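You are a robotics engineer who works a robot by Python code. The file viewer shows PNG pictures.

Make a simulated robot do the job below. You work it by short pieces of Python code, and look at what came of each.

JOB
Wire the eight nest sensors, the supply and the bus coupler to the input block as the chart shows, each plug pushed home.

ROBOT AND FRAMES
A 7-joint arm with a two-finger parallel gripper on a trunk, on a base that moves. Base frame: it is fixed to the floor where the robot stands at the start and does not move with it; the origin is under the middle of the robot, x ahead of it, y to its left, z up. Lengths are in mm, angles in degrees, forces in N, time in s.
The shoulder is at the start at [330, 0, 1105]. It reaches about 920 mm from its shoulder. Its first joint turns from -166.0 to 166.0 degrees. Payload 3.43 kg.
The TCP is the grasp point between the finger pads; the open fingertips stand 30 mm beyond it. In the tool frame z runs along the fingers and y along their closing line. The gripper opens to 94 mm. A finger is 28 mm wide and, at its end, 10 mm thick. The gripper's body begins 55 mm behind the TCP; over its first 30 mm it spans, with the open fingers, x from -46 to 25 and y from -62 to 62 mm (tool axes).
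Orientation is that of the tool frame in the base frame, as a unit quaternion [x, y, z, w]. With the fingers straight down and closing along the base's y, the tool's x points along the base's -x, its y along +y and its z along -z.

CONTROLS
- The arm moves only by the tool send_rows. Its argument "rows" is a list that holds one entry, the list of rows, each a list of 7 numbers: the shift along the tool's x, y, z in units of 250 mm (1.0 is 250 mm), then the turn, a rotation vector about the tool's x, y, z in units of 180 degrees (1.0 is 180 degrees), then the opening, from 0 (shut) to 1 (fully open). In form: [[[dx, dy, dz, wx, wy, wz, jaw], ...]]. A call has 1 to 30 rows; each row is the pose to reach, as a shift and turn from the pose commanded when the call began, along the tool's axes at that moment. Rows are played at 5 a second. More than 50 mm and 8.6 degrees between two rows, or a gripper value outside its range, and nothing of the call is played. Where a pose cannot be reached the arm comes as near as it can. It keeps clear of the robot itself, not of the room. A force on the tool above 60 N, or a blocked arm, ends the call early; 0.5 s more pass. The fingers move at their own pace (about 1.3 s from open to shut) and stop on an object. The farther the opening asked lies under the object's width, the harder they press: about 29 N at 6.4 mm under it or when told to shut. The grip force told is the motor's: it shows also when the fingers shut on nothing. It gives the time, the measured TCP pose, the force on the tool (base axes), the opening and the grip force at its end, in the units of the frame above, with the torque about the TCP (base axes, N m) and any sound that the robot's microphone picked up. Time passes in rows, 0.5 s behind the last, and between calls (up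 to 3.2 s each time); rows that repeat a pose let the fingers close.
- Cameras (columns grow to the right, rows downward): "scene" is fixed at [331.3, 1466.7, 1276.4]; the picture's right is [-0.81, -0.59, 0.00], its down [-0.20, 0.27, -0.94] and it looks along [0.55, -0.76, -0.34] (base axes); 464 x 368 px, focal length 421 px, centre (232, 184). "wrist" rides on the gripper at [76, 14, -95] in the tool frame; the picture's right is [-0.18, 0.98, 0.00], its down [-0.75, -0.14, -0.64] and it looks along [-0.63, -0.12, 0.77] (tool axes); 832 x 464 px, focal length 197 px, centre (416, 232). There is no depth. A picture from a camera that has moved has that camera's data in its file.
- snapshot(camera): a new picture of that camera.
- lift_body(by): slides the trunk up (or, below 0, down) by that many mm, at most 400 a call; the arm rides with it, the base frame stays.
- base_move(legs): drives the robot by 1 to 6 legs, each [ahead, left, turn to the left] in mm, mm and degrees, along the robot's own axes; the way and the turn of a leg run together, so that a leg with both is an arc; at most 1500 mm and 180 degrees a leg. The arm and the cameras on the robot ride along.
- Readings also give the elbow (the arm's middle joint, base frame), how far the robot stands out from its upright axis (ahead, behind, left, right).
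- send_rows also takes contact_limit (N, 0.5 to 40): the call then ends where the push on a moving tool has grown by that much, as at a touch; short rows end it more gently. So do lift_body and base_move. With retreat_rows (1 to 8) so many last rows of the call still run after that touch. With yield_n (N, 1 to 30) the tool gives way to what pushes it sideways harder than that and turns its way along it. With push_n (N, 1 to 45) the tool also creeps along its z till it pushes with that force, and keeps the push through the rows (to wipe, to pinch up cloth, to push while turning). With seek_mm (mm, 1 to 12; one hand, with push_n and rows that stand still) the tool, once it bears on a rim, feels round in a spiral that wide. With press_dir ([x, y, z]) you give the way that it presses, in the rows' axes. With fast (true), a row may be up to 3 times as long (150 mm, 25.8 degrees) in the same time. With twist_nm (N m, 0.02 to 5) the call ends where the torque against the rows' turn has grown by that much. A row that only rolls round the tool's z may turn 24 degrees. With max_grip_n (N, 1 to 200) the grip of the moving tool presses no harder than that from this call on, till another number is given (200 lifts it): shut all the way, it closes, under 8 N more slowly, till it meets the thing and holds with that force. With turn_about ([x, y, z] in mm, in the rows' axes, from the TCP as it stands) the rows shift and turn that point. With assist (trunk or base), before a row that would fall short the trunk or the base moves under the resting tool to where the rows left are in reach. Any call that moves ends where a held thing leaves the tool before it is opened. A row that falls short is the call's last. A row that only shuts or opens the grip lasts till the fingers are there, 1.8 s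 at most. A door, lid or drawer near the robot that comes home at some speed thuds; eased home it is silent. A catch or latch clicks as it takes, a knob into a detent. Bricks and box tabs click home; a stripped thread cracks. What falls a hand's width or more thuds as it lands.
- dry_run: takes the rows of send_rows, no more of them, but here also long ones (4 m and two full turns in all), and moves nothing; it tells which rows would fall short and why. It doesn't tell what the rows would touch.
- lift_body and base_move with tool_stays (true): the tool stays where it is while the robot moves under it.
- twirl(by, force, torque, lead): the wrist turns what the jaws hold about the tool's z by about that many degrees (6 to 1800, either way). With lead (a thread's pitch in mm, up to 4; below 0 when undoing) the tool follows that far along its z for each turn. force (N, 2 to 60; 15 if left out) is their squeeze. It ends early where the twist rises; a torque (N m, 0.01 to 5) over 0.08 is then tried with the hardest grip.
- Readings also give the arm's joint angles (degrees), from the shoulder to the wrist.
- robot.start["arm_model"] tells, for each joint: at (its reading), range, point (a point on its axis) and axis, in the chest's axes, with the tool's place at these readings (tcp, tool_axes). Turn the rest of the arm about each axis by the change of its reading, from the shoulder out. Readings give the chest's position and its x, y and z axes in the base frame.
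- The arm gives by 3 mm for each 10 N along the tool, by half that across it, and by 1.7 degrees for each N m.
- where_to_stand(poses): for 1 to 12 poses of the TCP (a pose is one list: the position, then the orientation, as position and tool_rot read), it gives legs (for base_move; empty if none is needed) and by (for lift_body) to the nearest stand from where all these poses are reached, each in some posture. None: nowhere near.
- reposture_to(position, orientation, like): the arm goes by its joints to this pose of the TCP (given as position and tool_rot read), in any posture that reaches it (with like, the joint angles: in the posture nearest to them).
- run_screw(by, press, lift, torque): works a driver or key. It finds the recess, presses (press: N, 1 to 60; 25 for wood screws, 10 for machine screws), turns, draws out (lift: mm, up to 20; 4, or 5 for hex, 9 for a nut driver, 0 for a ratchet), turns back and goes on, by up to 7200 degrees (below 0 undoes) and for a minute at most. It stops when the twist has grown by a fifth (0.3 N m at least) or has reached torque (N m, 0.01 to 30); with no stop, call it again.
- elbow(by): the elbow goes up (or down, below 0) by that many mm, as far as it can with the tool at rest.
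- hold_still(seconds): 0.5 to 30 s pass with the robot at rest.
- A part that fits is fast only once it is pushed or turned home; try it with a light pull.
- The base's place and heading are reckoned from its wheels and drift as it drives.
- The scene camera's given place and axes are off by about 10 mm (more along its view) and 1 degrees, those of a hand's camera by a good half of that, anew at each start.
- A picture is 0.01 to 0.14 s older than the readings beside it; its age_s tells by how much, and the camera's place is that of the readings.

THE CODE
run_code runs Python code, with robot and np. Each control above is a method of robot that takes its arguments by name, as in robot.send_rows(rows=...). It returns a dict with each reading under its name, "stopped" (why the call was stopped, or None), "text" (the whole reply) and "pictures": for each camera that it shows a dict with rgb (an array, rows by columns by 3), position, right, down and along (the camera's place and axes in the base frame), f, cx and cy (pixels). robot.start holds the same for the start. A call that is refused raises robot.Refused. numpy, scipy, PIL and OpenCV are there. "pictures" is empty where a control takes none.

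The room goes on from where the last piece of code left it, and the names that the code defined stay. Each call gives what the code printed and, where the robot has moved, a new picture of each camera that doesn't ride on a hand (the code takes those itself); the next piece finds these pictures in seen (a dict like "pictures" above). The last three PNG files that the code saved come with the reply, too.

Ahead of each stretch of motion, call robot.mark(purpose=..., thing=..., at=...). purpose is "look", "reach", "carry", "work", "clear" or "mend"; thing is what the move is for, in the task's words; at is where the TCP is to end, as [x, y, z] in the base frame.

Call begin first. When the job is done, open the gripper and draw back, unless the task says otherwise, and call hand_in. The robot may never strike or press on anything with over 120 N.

Request:
begin()

```text
The code runs in /workdir/runs/start0.
time_s: 0.0
position: [263.5, 601.0, 988.5]
tool_rot: [0.0, 1.0, 0.0, 0.0]
force: [-0.2, -0.7, -0.2]
ft_torque: [0.03, 0.0, 0.01]
width: 93.9
finger_force: 0.1
joint angles: [-125.5, 81.2, 55.2, 62.0, -63.7, -115.2, 72.2]
elbow: [141.1, 316.0, 1069.8]
trunk travel left (down, up): [-300.0, 310.0]
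robot x, y, heading: [3.3, 0.7, 0.1]
stands out: [557.0, 450.0, 670.0, 290.0]
chest position: [330.0, 0.5, 1104.8]
chest axes: [[1.0, 0.0, 0.0], [0.0, 1.0, -0.0002], [0.0, 0.0002, 1.0]]
at 0 s; pictures: scene
```

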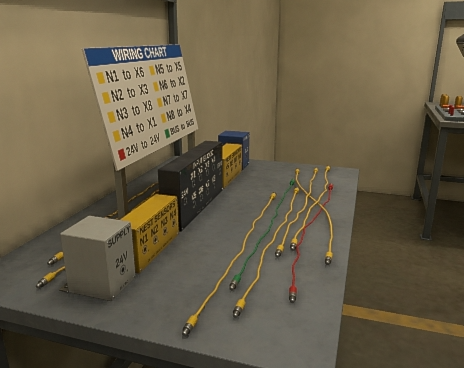

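```python
from PIL import Image
import cv2, json
print({k:v for k,v in robot.start.items() if k!='pictures'})
s=robot.snapshot(camera='scene'); print(s.keys())
print(s['text'])
p=s['pictures']['scene']; print({k:v for k,v in p.items() if k!='rgb'})
Image.fromarray(p['rgb']).resize((464*3,368*3),Image.LANCZOS).save('scene.png')
w=robot.snapshot(camera='wrist')['pictures']['wrist']; print({k:v for k,v in w.items() if k!='rgb'})
Image.fromarray(w['rgb']).resize((832*2,464*2),Image.LANCZOS).save('wrist.png')
```

```text
{'stopped': None, 'text': 'time_s: 0.0\nposition: [263.5, 601.0, 988.5]\ntool_rot: [0.0, 1.0, 0.0, 0.0]\nforce: [-0.2, -0.7, -0.2]\nft_torque: [0.03, 0.0, 0.01]\nwidth: 93.9\nfinger_force: 0.1\njoint angles: [-125.5, 81.2, 55.2, 62.0, -63.7, -115.2, 72.2]\nelbow: [141.1, 316.0, 1069.8]\ntrunk travel left (down, up): [-300.0, 310.0]\nrobot x, y, heading: [3.3, 0.7, 0.1]\nstands out: [557.0, 450.0, 670.0, 290.0]\nchest position: [330.0, 0.5, 1104.8]\nchest axes: [[1.0, 0.0, 0.0], [0.0, 1.0, -0.0002], [0.0, 0.0002, 1.0]]', 'time_s': 0.0, 'position': [263.5, 601.0, 988.5], 'tool_rot': [0.0, 1.0, 0.0, 0.0], 'force': [-0.2, -0.7, -0.2], 'ft_torque': [0.03, 0.0, 0.01], 'width': 93.9, 'finger_force': 0.1, 'joint angles': [-125.5, 81.2, 55.2, 62.0, -63.7, -115.2, 72.2], 'elbow': [141.1, 316.0, 1069.8], 'trunk travel left (down, up)': [-300.0, 310.0], 'robot x, y, heading': [3.3, 0.7, 0.1], 'stands out': [557.0, 450.0, 670.0, 290.0], 'chest position': [330.0, 0.5, 1104.8], 'chest axes': [[1.0, 0.0, 0.0], [0.0, 1.0, -0.0002], [0.0, 0.0002, 1.0]], 'arm_model': {'at': [-125.47, 81.17, 55.24, 61.97, -63.74, -115.16, 72.24], 'range': [[-164.0, 164.0], [-66.0, 124.0], [-147.0, 147.0], [2.0, 147.0], [-164.0, 164.0], [-115.0, 115.0], [-172.0, 172.0]], 'point': [[0.0, -0.2, 100.2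], [0.0, -0.2, 0.2], [-63.9, 89.4, -16.8], [-189.5, 318.9, -35.5], [-190.3, 426.7, -5.8], [-67.0, 599.7, 89.4], [-67.0, 599.8, 19.4]], 'axis': [[0.0, 0.0002, -1.0], [0.8145, 0.5802, 0.0001], [-0.5733, 0.8048, -0.1534], [0.5376, 0.2283, -0.8117], [0.2764, 0.8618, 0.4254], [0.9523, -0.3053, -0.0002], [-0.0002, 0.0002, -1.0]], 'slides': [False, False, False, False, False, False, False], 'tcp': [-67.0, 599.8, -115.6], 'tool_axes': [[-1.0, 0.0002, 0.0002], [0.0002, 1.0, 0.0002], [-0.0002, 0.0002, -1.0]]}}
dict_keys(['stopped', 'text', 'taken', 'pictures'])
taken
{'position': array([ 331.3, 1466.7, 1276.4]), 'right': array([-0.8105, -0.5858,  0.    ]), 'down': array([-0.1965,  0.2719, -0.942 ]), 'along': array([ 0.5518, -0.7635, -0.3355]), 'f': 421.2, 'cx': 232.0, 'cy': 184.0, 'age_s': 0.124}
{'position': array([ 188.2,  614.4, 1083.4]), 'right': array([ 1.841e-01,  9.829e-01, -7.000e-04]), 'down': array([ 0.7537, -0.1407,  0.6419]), 'along': array([ 0.6309, -0.1187, -0.7667]), 'f': 196.7, 'cx': 416.0, 'cy': 232.0, 'age_s': 0.103}
at 0 s; pictures: scene.png, wrist.png
```

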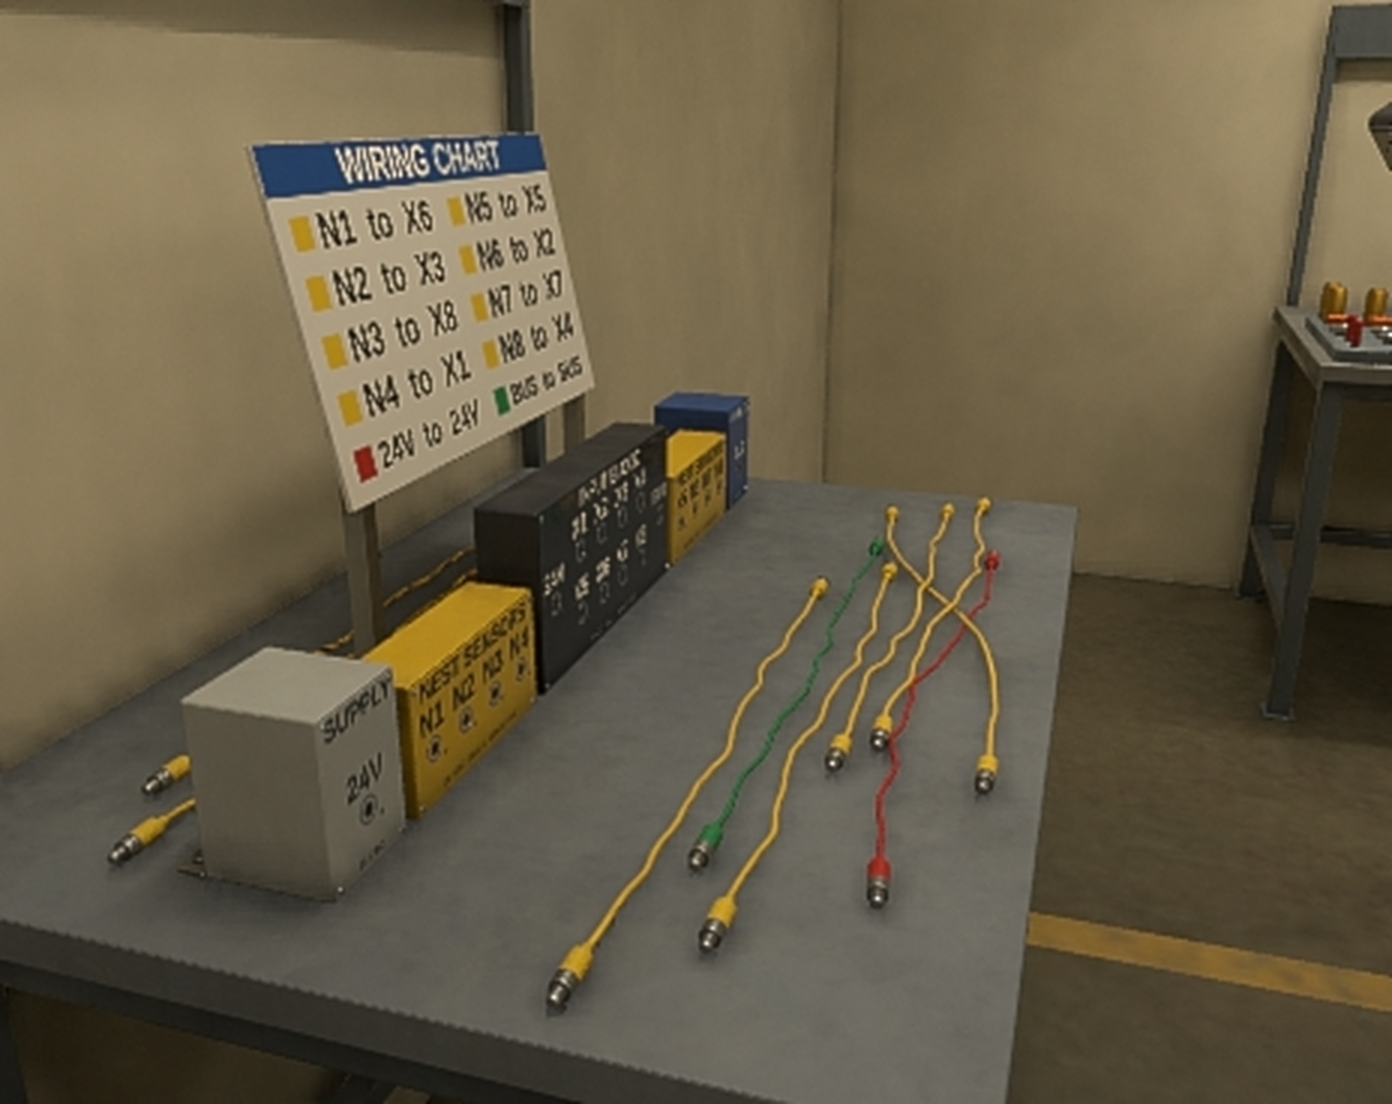

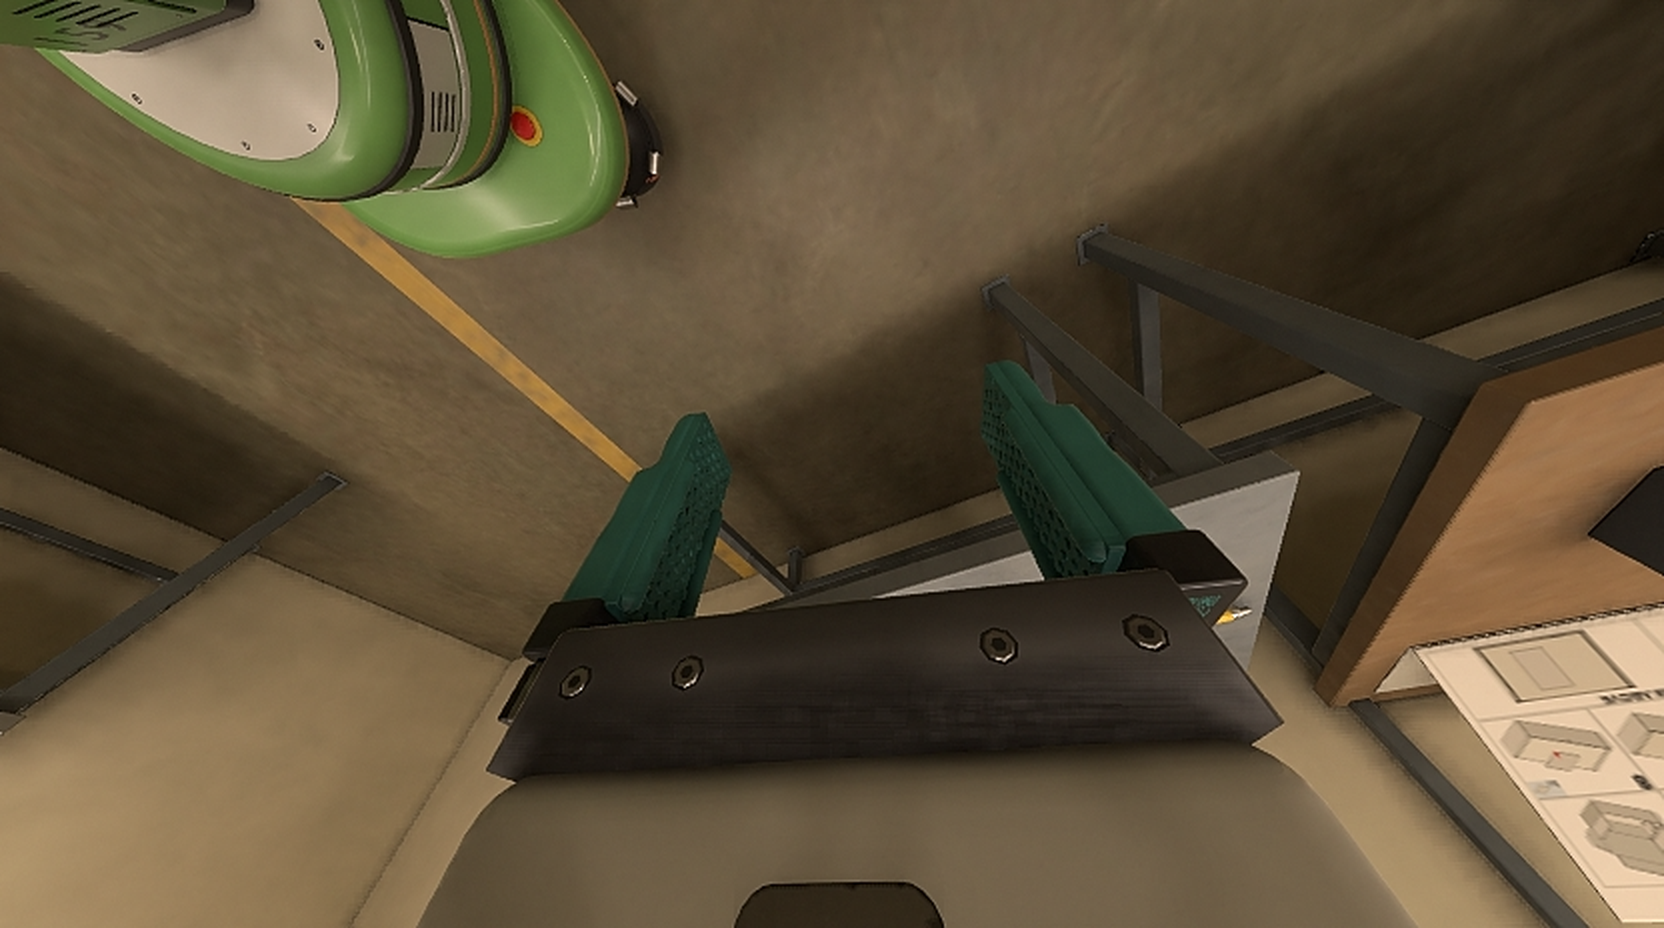

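```python
def ray(p,u,v):
    d=np.array(p['along'])+np.array(p['right'])*(u-p['cx'])/p['f']+np.array(p['down'])*(v-p['cy'])/p['f']
    return np.array(p['position'],float), d/np.linalg.norm(d)
def onz(p,u,v,z):
    o,d=ray(p,u,v); return o+d*(z-o[2])/d[2]
def onplane(p,u,v,P0,n):
    o,d=ray(p,u,v); n=np.array(n,float); return o+d*np.dot(np.array(P0)-o,n)/np.dot(d,n)
def proj(p,X):
    X=np.asarray(X,float)-np.array(p['position']); z=X@np.array(p['along'])
    return np.stack([p['cx']+p['f']*(X@np.array(p['right']))/z, p['cy']+p['f']*(X@np.array(p['down']))/z],-1)
def tri(rs):
    A=np.zeros((3,3));b=np.zeros(3)
    for o,d in rs:
        M=np.eye(3)-np.outer(d,d);A+=M;b+=M@o
    X=np.linalg.solve(A,b)
    return X,[np.linalg.norm((np.eye(3)-np.outer(d,d))@(X-o)) for o,d in rs]
S0=p;W0=w
print(tri([ray(S0,333,388),ray(W0,649,235)]))
ims=[robot.snapshot(camera='scene')['pictures']['scene']['rgb'].astype(float) for i in range(12)]
print([np.abs(ims[0]-i).mean() for i in ims[:4]])
Sm=np.mean(ims,0)
def crop(img,x0,y0,x1,y1,s,name,gamma=1.0):
    a=np.clip(np.asarray(img,float)[y0:y1,x0:x1],0,255)
    a=255*(a/255)**gamma
    Image.fromarray(a.astype(np.uint8)).resize((int((x1-x0)*s),int((y1-y0)*s)),Image.BICUBIC).save(name)
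crop(Sm,20,120,270,320,6,'a.png',0.7)
crop(Sm,160,150,370,350,6,'b.png',0.8)
crop(Sm,70,35,210,180,8,'c.png',0.9)
```

```text
(array([496.19533065, 997.86162839, 802.26173128]), [np.float64(8.009793642348042), np.float64(8.009793642348315)])
[np.float64(0.0), np.float64(0.821312000249875), np.float64(0.8214369377811095), np.float64(0.8202793134682659)]
at 0 s; pictures: a.png, b.png, c.png
```

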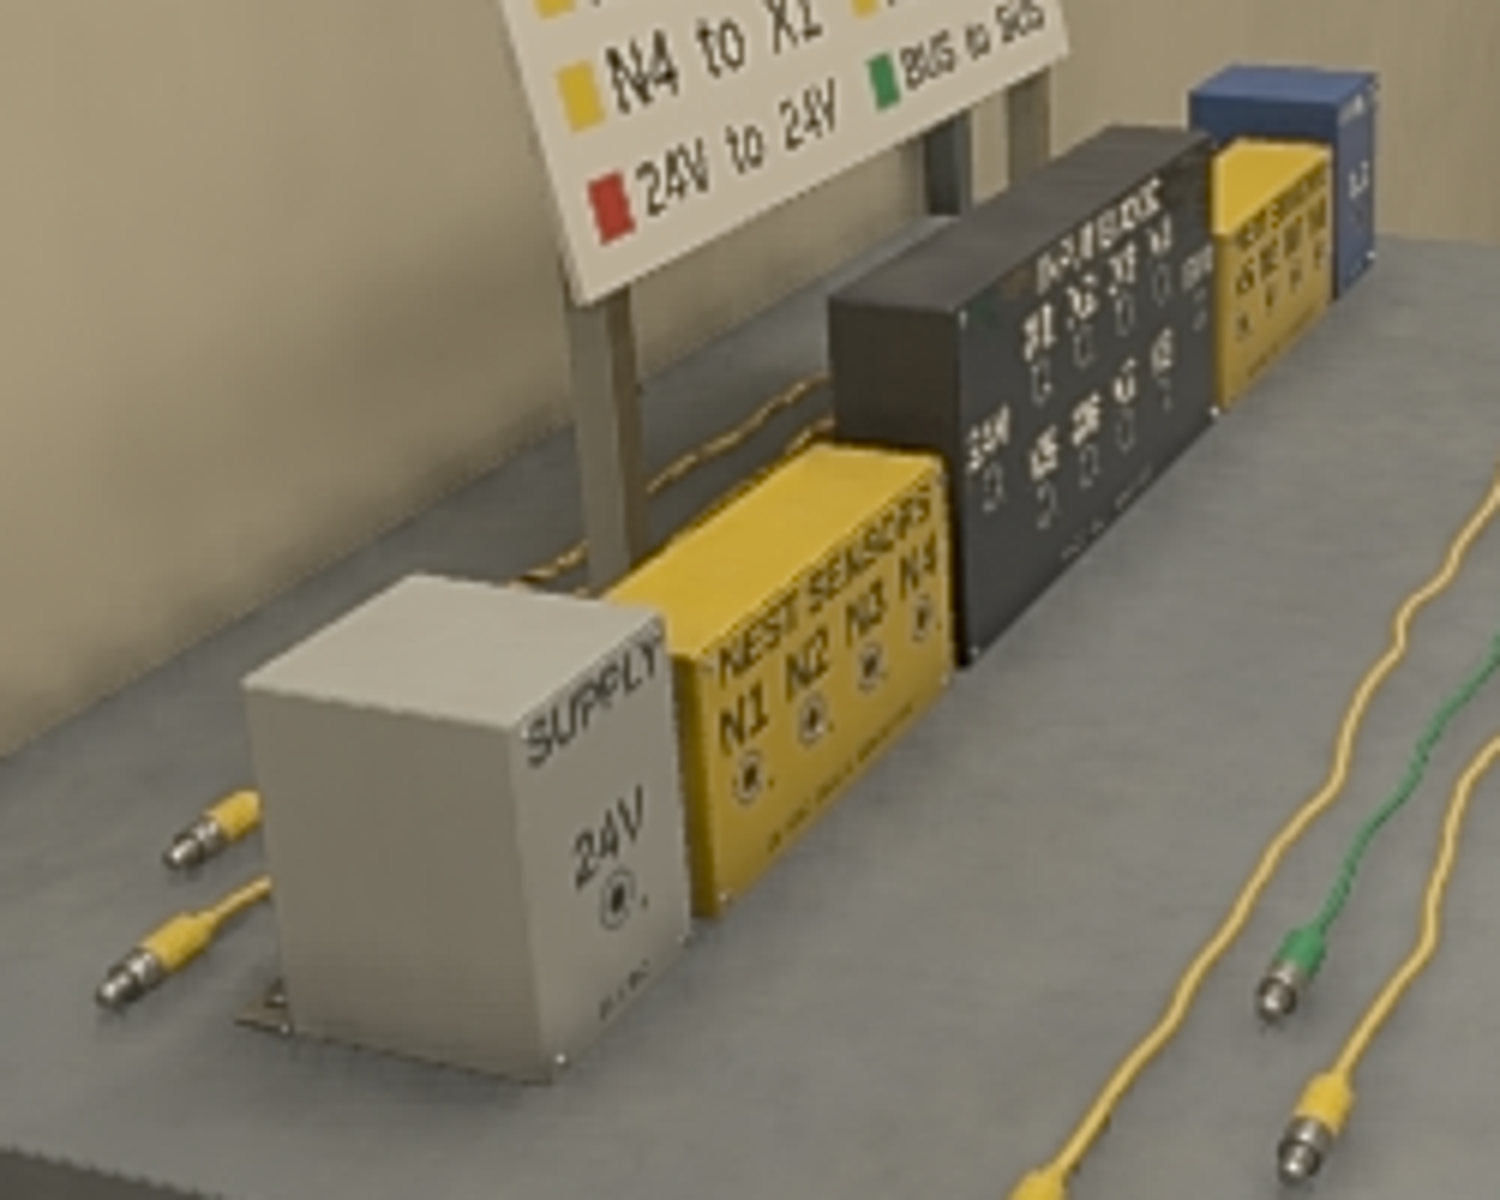

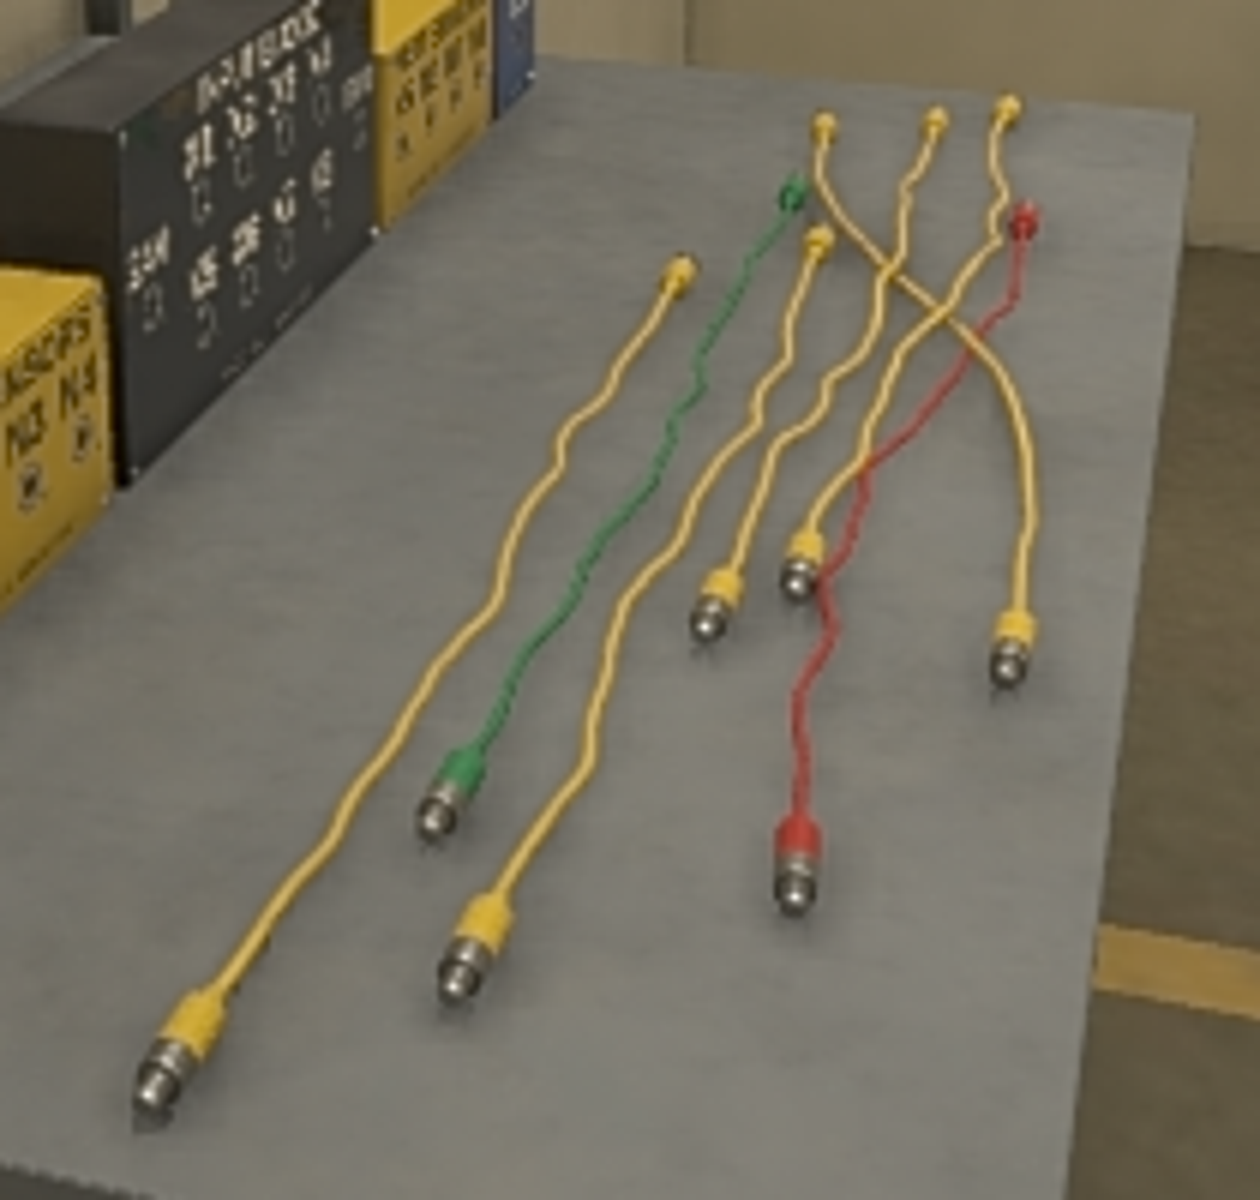

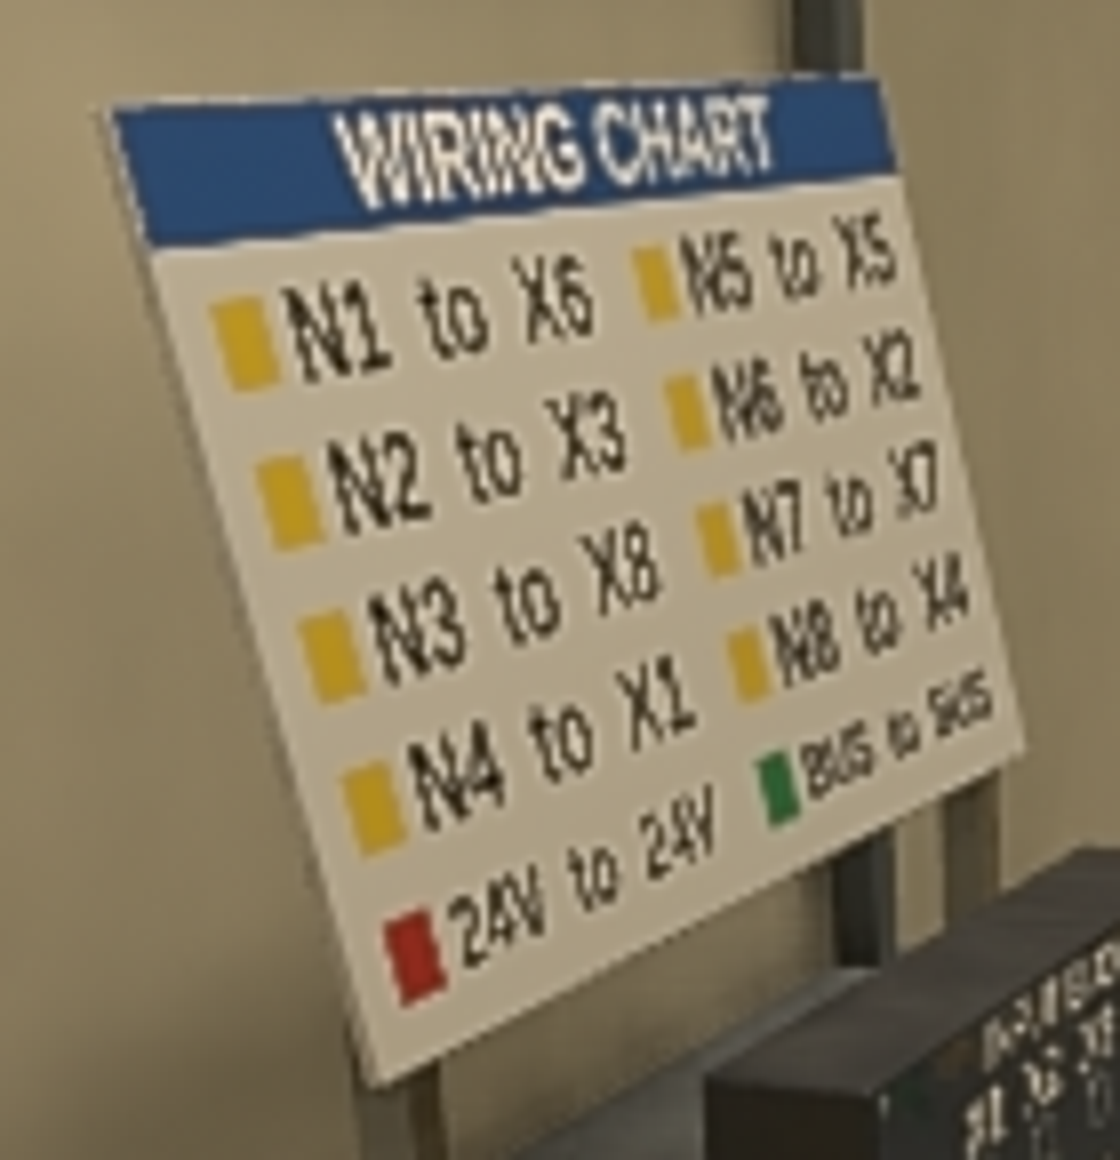

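```python
def plan(p,img,z,x0,x1,y0,y1,s,name,grid=100,gamma=0.8):
    # image: up = +x, left = +y
    H=int((x1-x0)*s);Wd=int((y1-y0)*s)
    xs=x1-(np.arange(H)+.5)/s; ys=y1-(np.arange(Wd)+.5)/s
    X,Y=np.meshgrid(xs,ys,indexing='ij')
    P=np.stack([X,Y,np.full_like(X,z)],-1)
    uv=proj(p,P.reshape(-1,3)).reshape(H,Wd,2).astype(np.float32)
    dep=(P-np.array(p['position']))@np.array(p['along'])
    uv[dep<=1]=-10
    o=cv2.remap(np.asarray(img,np.float32),uv[...,0]-.5,uv[...,1]-.5,cv2.INTER_CUBIC)
    o=(255*(np.clip(o,0,255)/255)**gamma).astype(np.uint8).copy()
    if grid:
        for x in range(int(np.ceil(x0/grid))*grid,int(x1)+1,grid):
            r=int((x1-x)*s); cv2.line(o,(0,r),(12,r),(0,255,255),1); cv2.putText(o,str(x),(14,r+4),0,0.45,(0,255,255),1)
            for y in range(int(np.ceil(y0/grid))*grid,int(y1)+1,grid):
                c=int((y1-y)*s); cv2.drawMarker(o,(c,r),(0,255,255),cv2.MARKER_CROSS,5,1)
        for y in range(int(np.ceil(y0/grid))*grid,int(y1)+1,grid):
            c=int((y1-y)*s); cv2.putText(o,str(y),(c-15,14),0,0.45,(0,255,255),1)
    if name: Image.fromarray(o).save(name)
    return o
plan(S0,Sm,805,400,1500,-600,1100,0.9,'a.png')
for n,(u,v) in dict(tfr=(1075/3,507/3),tfl=(333,388),supFL=(20+550/6,120+1082/6),supFR=(20+692/6,120+940/6),supBL=(20+290/6,120+1035/6),y1L=(20+718/6,120+918/6),y1R=(20+950/6,120+690/6),ibL=(20+968/6,120+668/6),ibR=(20+1218/6,120+418/6),y2L=(20+1228/6,120+412/6),y2R=(20+1330/6,120+308/6),bL=(20+1338/6,120+298/6),bR=(20+1375/6,120+262/6)).items():
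    print(n,onz(S0,u,v,800).round())
```

```text
tfr [829. -30. 800.]
tfl [ 489. 1002.  800.]
supFL [ 914. 1050.  800.]
supFR [941. 967. 800.]
supBL [1004. 1083.  800.]
y1L [944. 952. 800.]
y1R [1000.  772.  800.]
ibL [1008.  752.  800.]
ibR [1106.  444.  800.]
y2L [1108.  433.  800.]
y2R [1167.  249.  800.]
bL [1175.  229.  800.]
bR [1199.  152.  800.]
at 0 s; pictures: a.png
```

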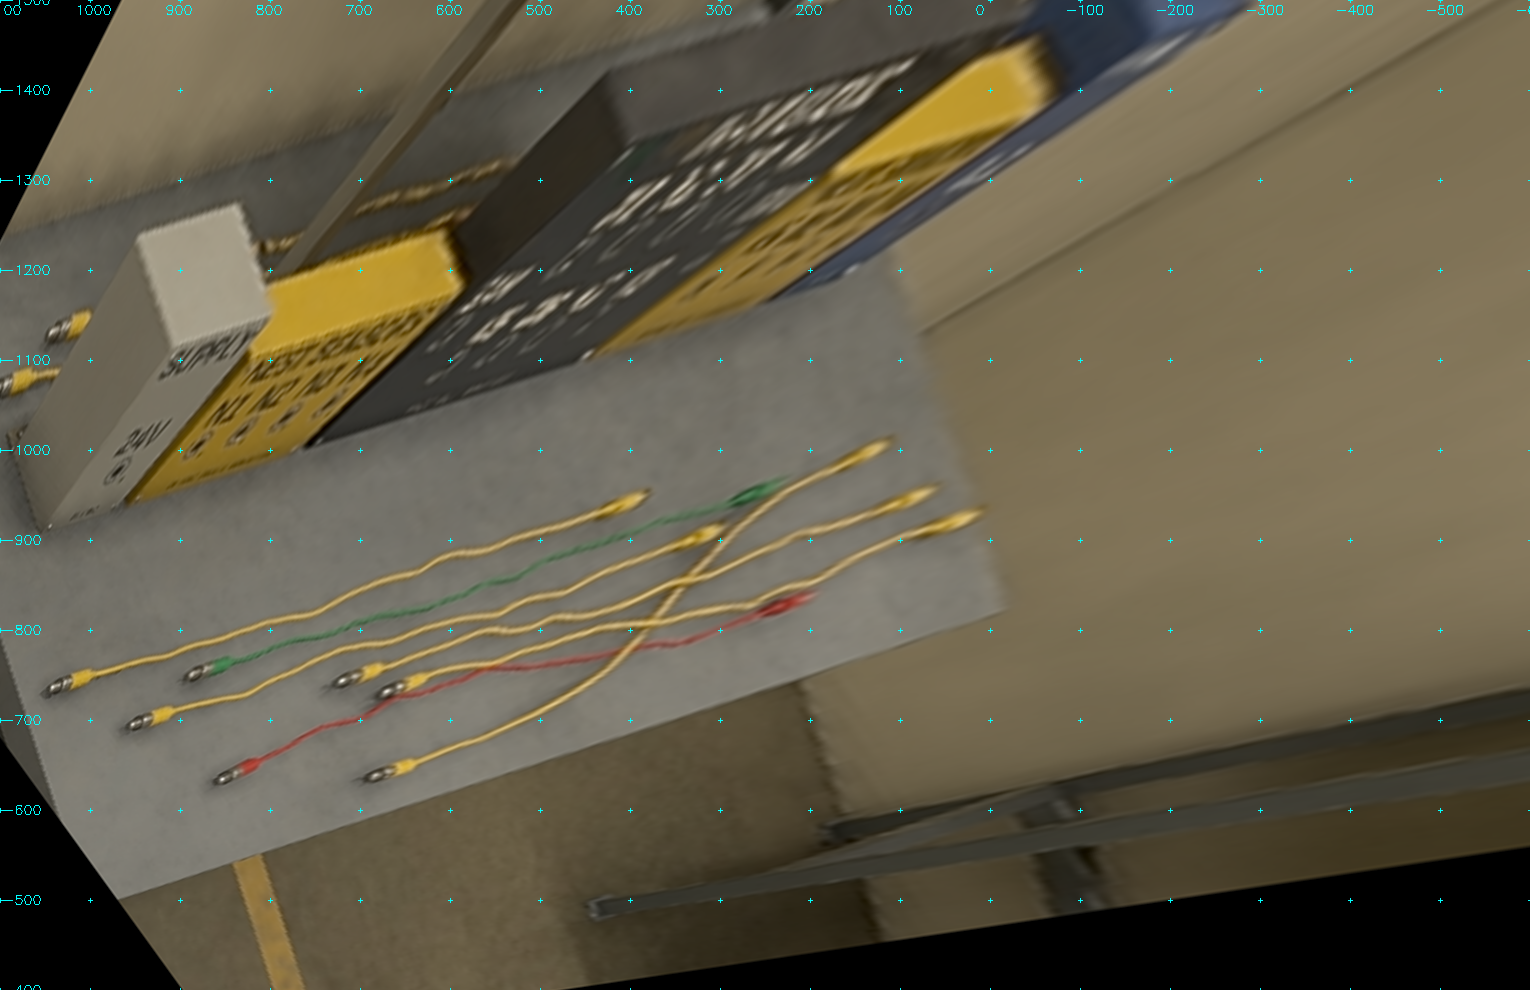

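```python
Wm=np.mean([robot.snapshot(camera='wrist')['pictures']['wrist']['rgb'].astype(float) for i in range(6)],0)
plan(W0,Wm,0,-700,1500,-700,1500,0.5,'a.png',grid=200)
plan(W0,Wm,800,-200,1200,0,1500,0.7,'b.png',grid=100)
crop(Wm,0,0,420,230,4,'c.png',0.8)
```

```text
at 0 s; pictures: a.png, b.png, c.png
```

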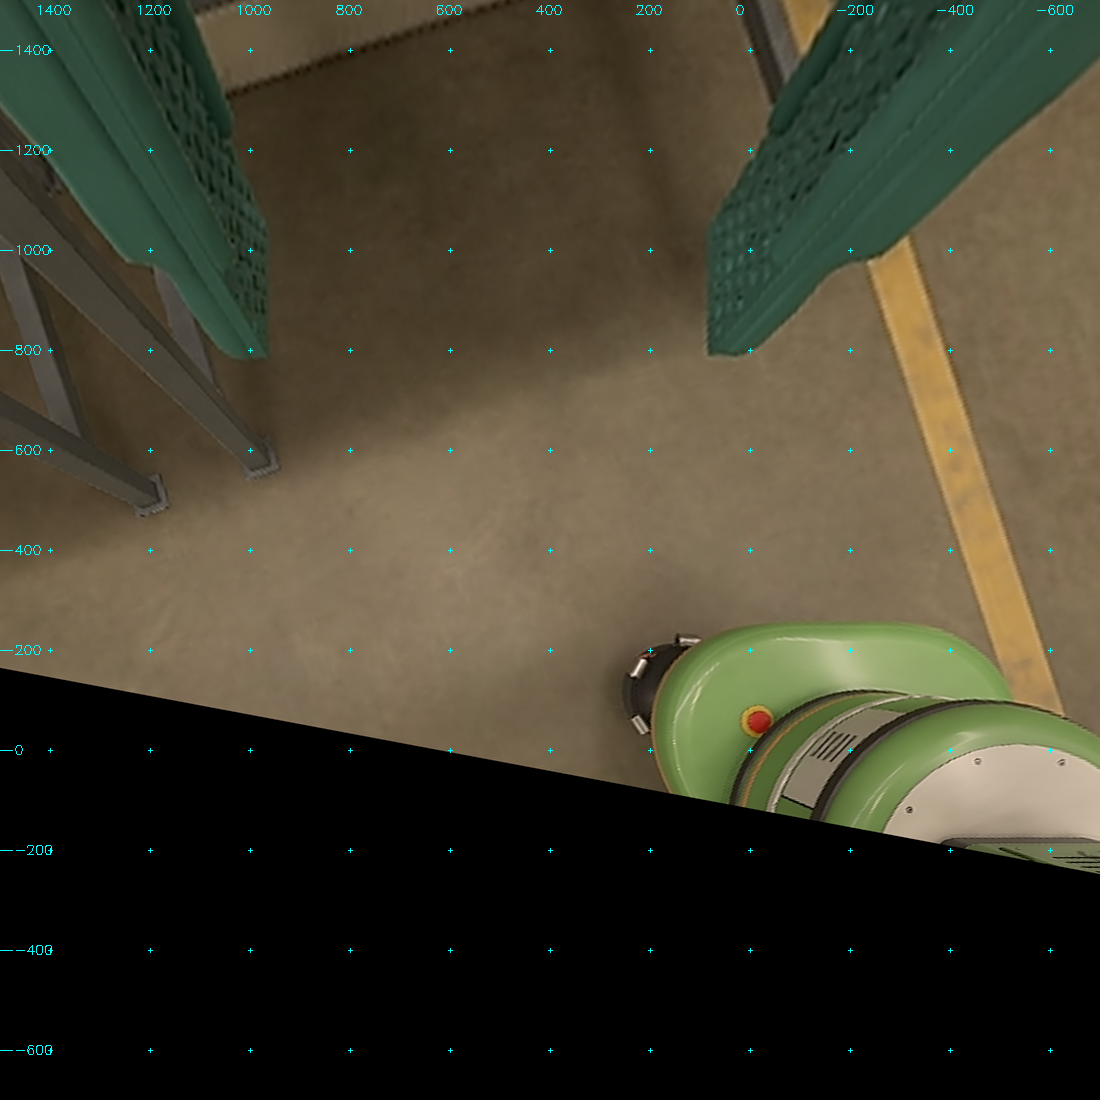

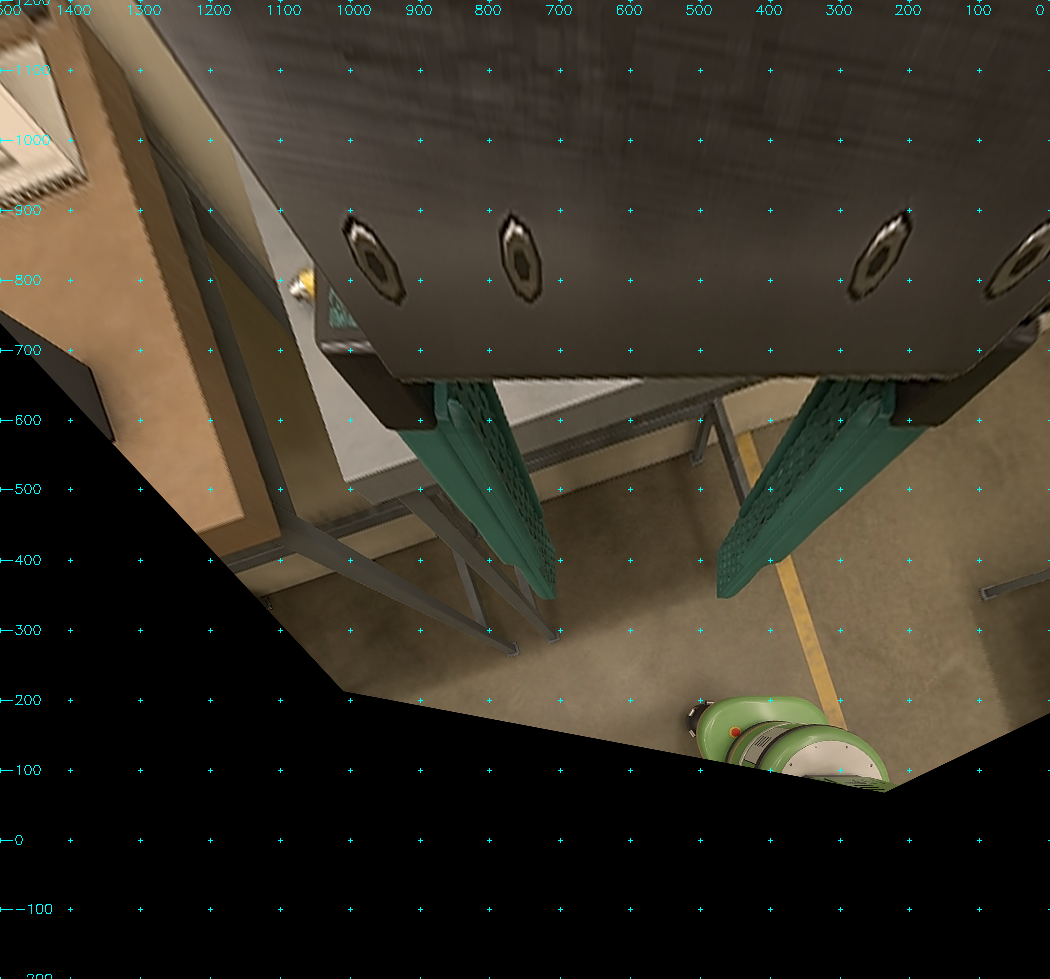

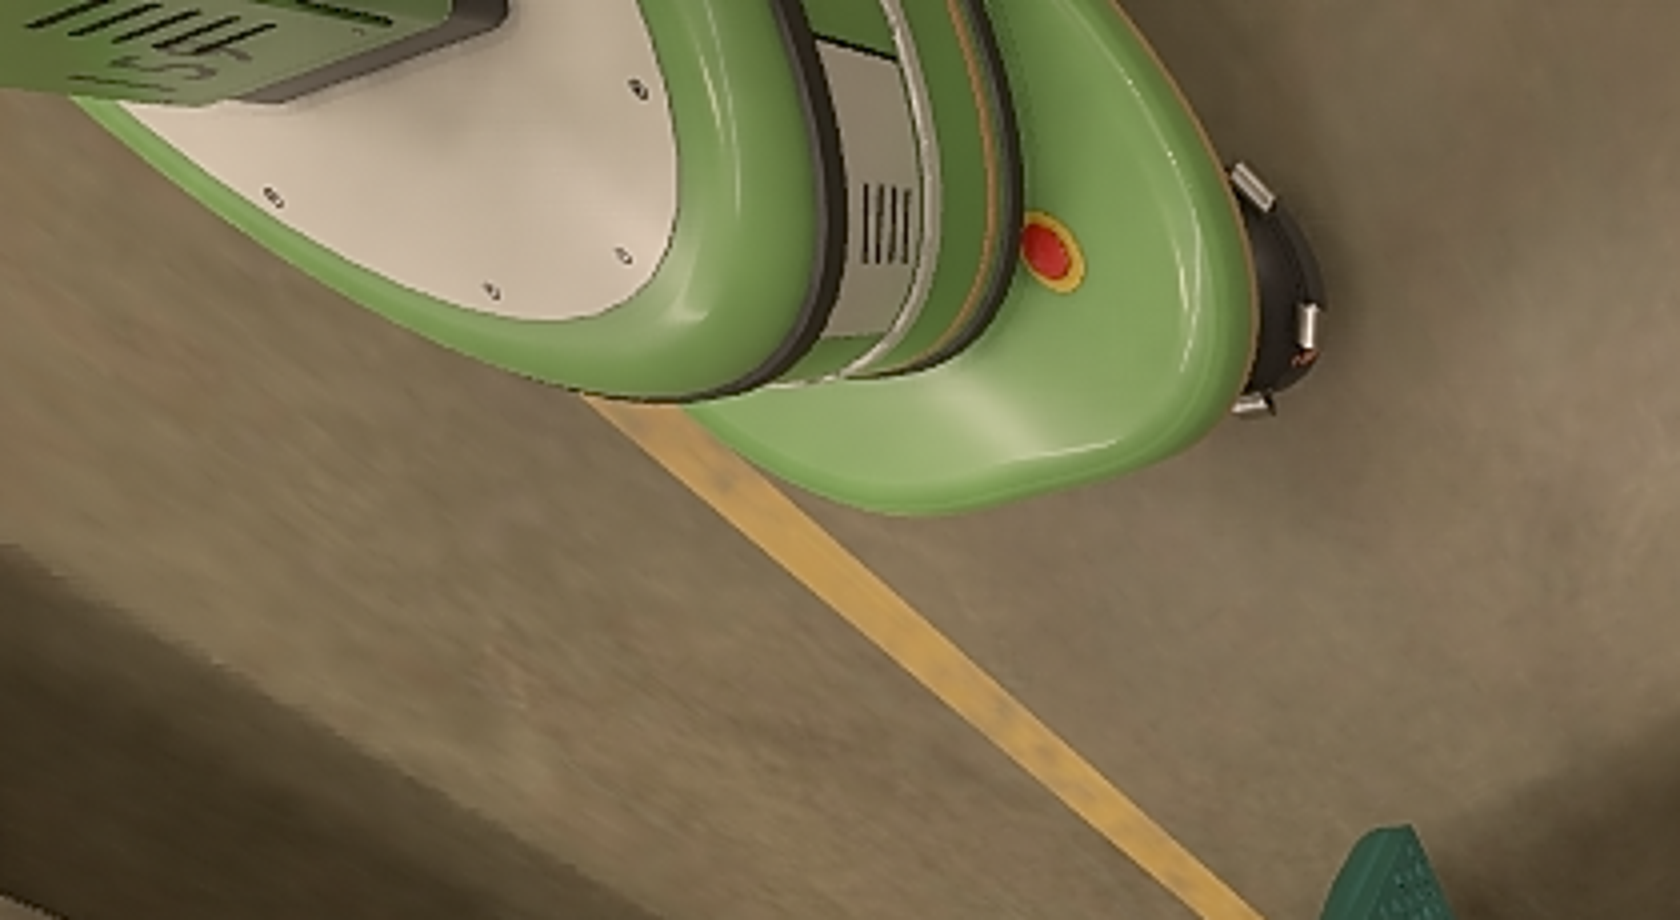

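```python
from scipy.spatial.transform import Rotation as Rot, Slerp
AM=robot.start['arm_model']
q_at=np.array(AM['at']);qr=np.array(AM['range']);JP=np.array(AM['point']);JA=np.array(AM['axis']);JA/=np.linalg.norm(JA,axis=1)[:,None]
tcp0=np.array(AM['tcp']);R0=np.array(AM['tool_axes']).T
def fk(q,full=False):
    R=np.eye(3);t=np.zeros(3);pts=[];axs=[]
    for i in range(7):
        p_=R@JP[i]+t;a=R@JA[i];pts.append(p_);axs.append(a)
        Ri=Rot.from_rotvec(a*np.radians(q[i]-q_at[i])).as_matrix()
        R=Ri@R;t=Ri@(t-p_)+p_
    if full: return R@tcp0+t,R@R0,np.array(pts),np.array(axs)
    return R@tcp0+t,R@R0
P,R,pts,axs=fk(np.zeros(7),True);print(P.round(),R.round(2));print(pts.round());print(axs.round(2))
# finger outline in tool frame
CAMt=dict(position=np.array([76,14,-95.]),f=196.7,cx=416,cy=232)
Rw=Rot.from_quat(robot.start['tool_rot']).as_matrix();Pw=np.array(robot.start['position'])
for k in('right','down','along'): CAMt[k]=Rw.T@W0[k]
CAMt['position']=Rw.T@(W0['position']-Pw);print(CAMt)
def planeimg(p,img,O,ex,ey,w,h,s,gamma=.7):
    a=(np.arange(int(w*s))+.5)/s;b=(np.arange(int(h*s))+.5)/s
    A,B=np.meshgrid(a,b)
    P=np.array(O)+A[...,None]*np.array(ex)+B[...,None]*np.array(ey)
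    uv=proj(p,P.reshape(-1,3)).reshape(*A.shape,2).astype(np.float32)
    o=cv2.remap(np.asarray(img,np.float32),uv[...,0]-.5,uv[...,1]-.5,cv2.INTER_CUBIC)
    return (255*(np.clip(o,0,255)/255)**gamma).astype(np.uint8).copy()
o=[]
for y in(-47,47):
    im=planeimg(CAMt,Wm,[-40,y,-50],[1,0,0],[0,0,1],80,100,8,.55)
    for z in range(-40,50,10):
        for x in range(-30,40,10): cv2.drawMarker(im,((x+40)*8,(z+50)*8),(255,255,0) if (x or z) else (255,0,0),cv2.MARKER_CROSS,7,1)
    o.append(im)
Image.fromarray(np.hstack(o)).save('a.png')
crop(Wm,230,160,650,400,4,'b.png',0.6)
```

```text
[   0.  -65. -905.] [[-1. -0. -0.]
 [-0.  1.  0.]
 [ 0.  0. -1.]]
[[   0.   -0.  100.]
 [  -0.   -0.    0.]
 [   0.   -0. -111.]
 [  38.   -0. -371.]
 [  -0.   -0. -476.]
 [   0.  -65. -700.]
 [   0.  -65. -770.]]
[[ 0.  0. -1.]
 [-0. -1. -0.]
 [-0.  0. -1.]
 [ 0. -1. -0.]
 [ 0.  0. -1.]
 [ 0. -1. -0.]
 [-0.  0. -1.]]
{'position': array([ 75.3,  13.4, -94.9]), 'f': 196.7, 'cx': 416, 'cy': 232, 'right': array([-1.841e-01,  9.829e-01,  7.000e-04]), 'down': array([-0.7537, -0.1407, -0.6419]), 'along': array([-0.6309, -0.1187,  0.7667])}
at 0 s; pictures: a.png, b.png
```

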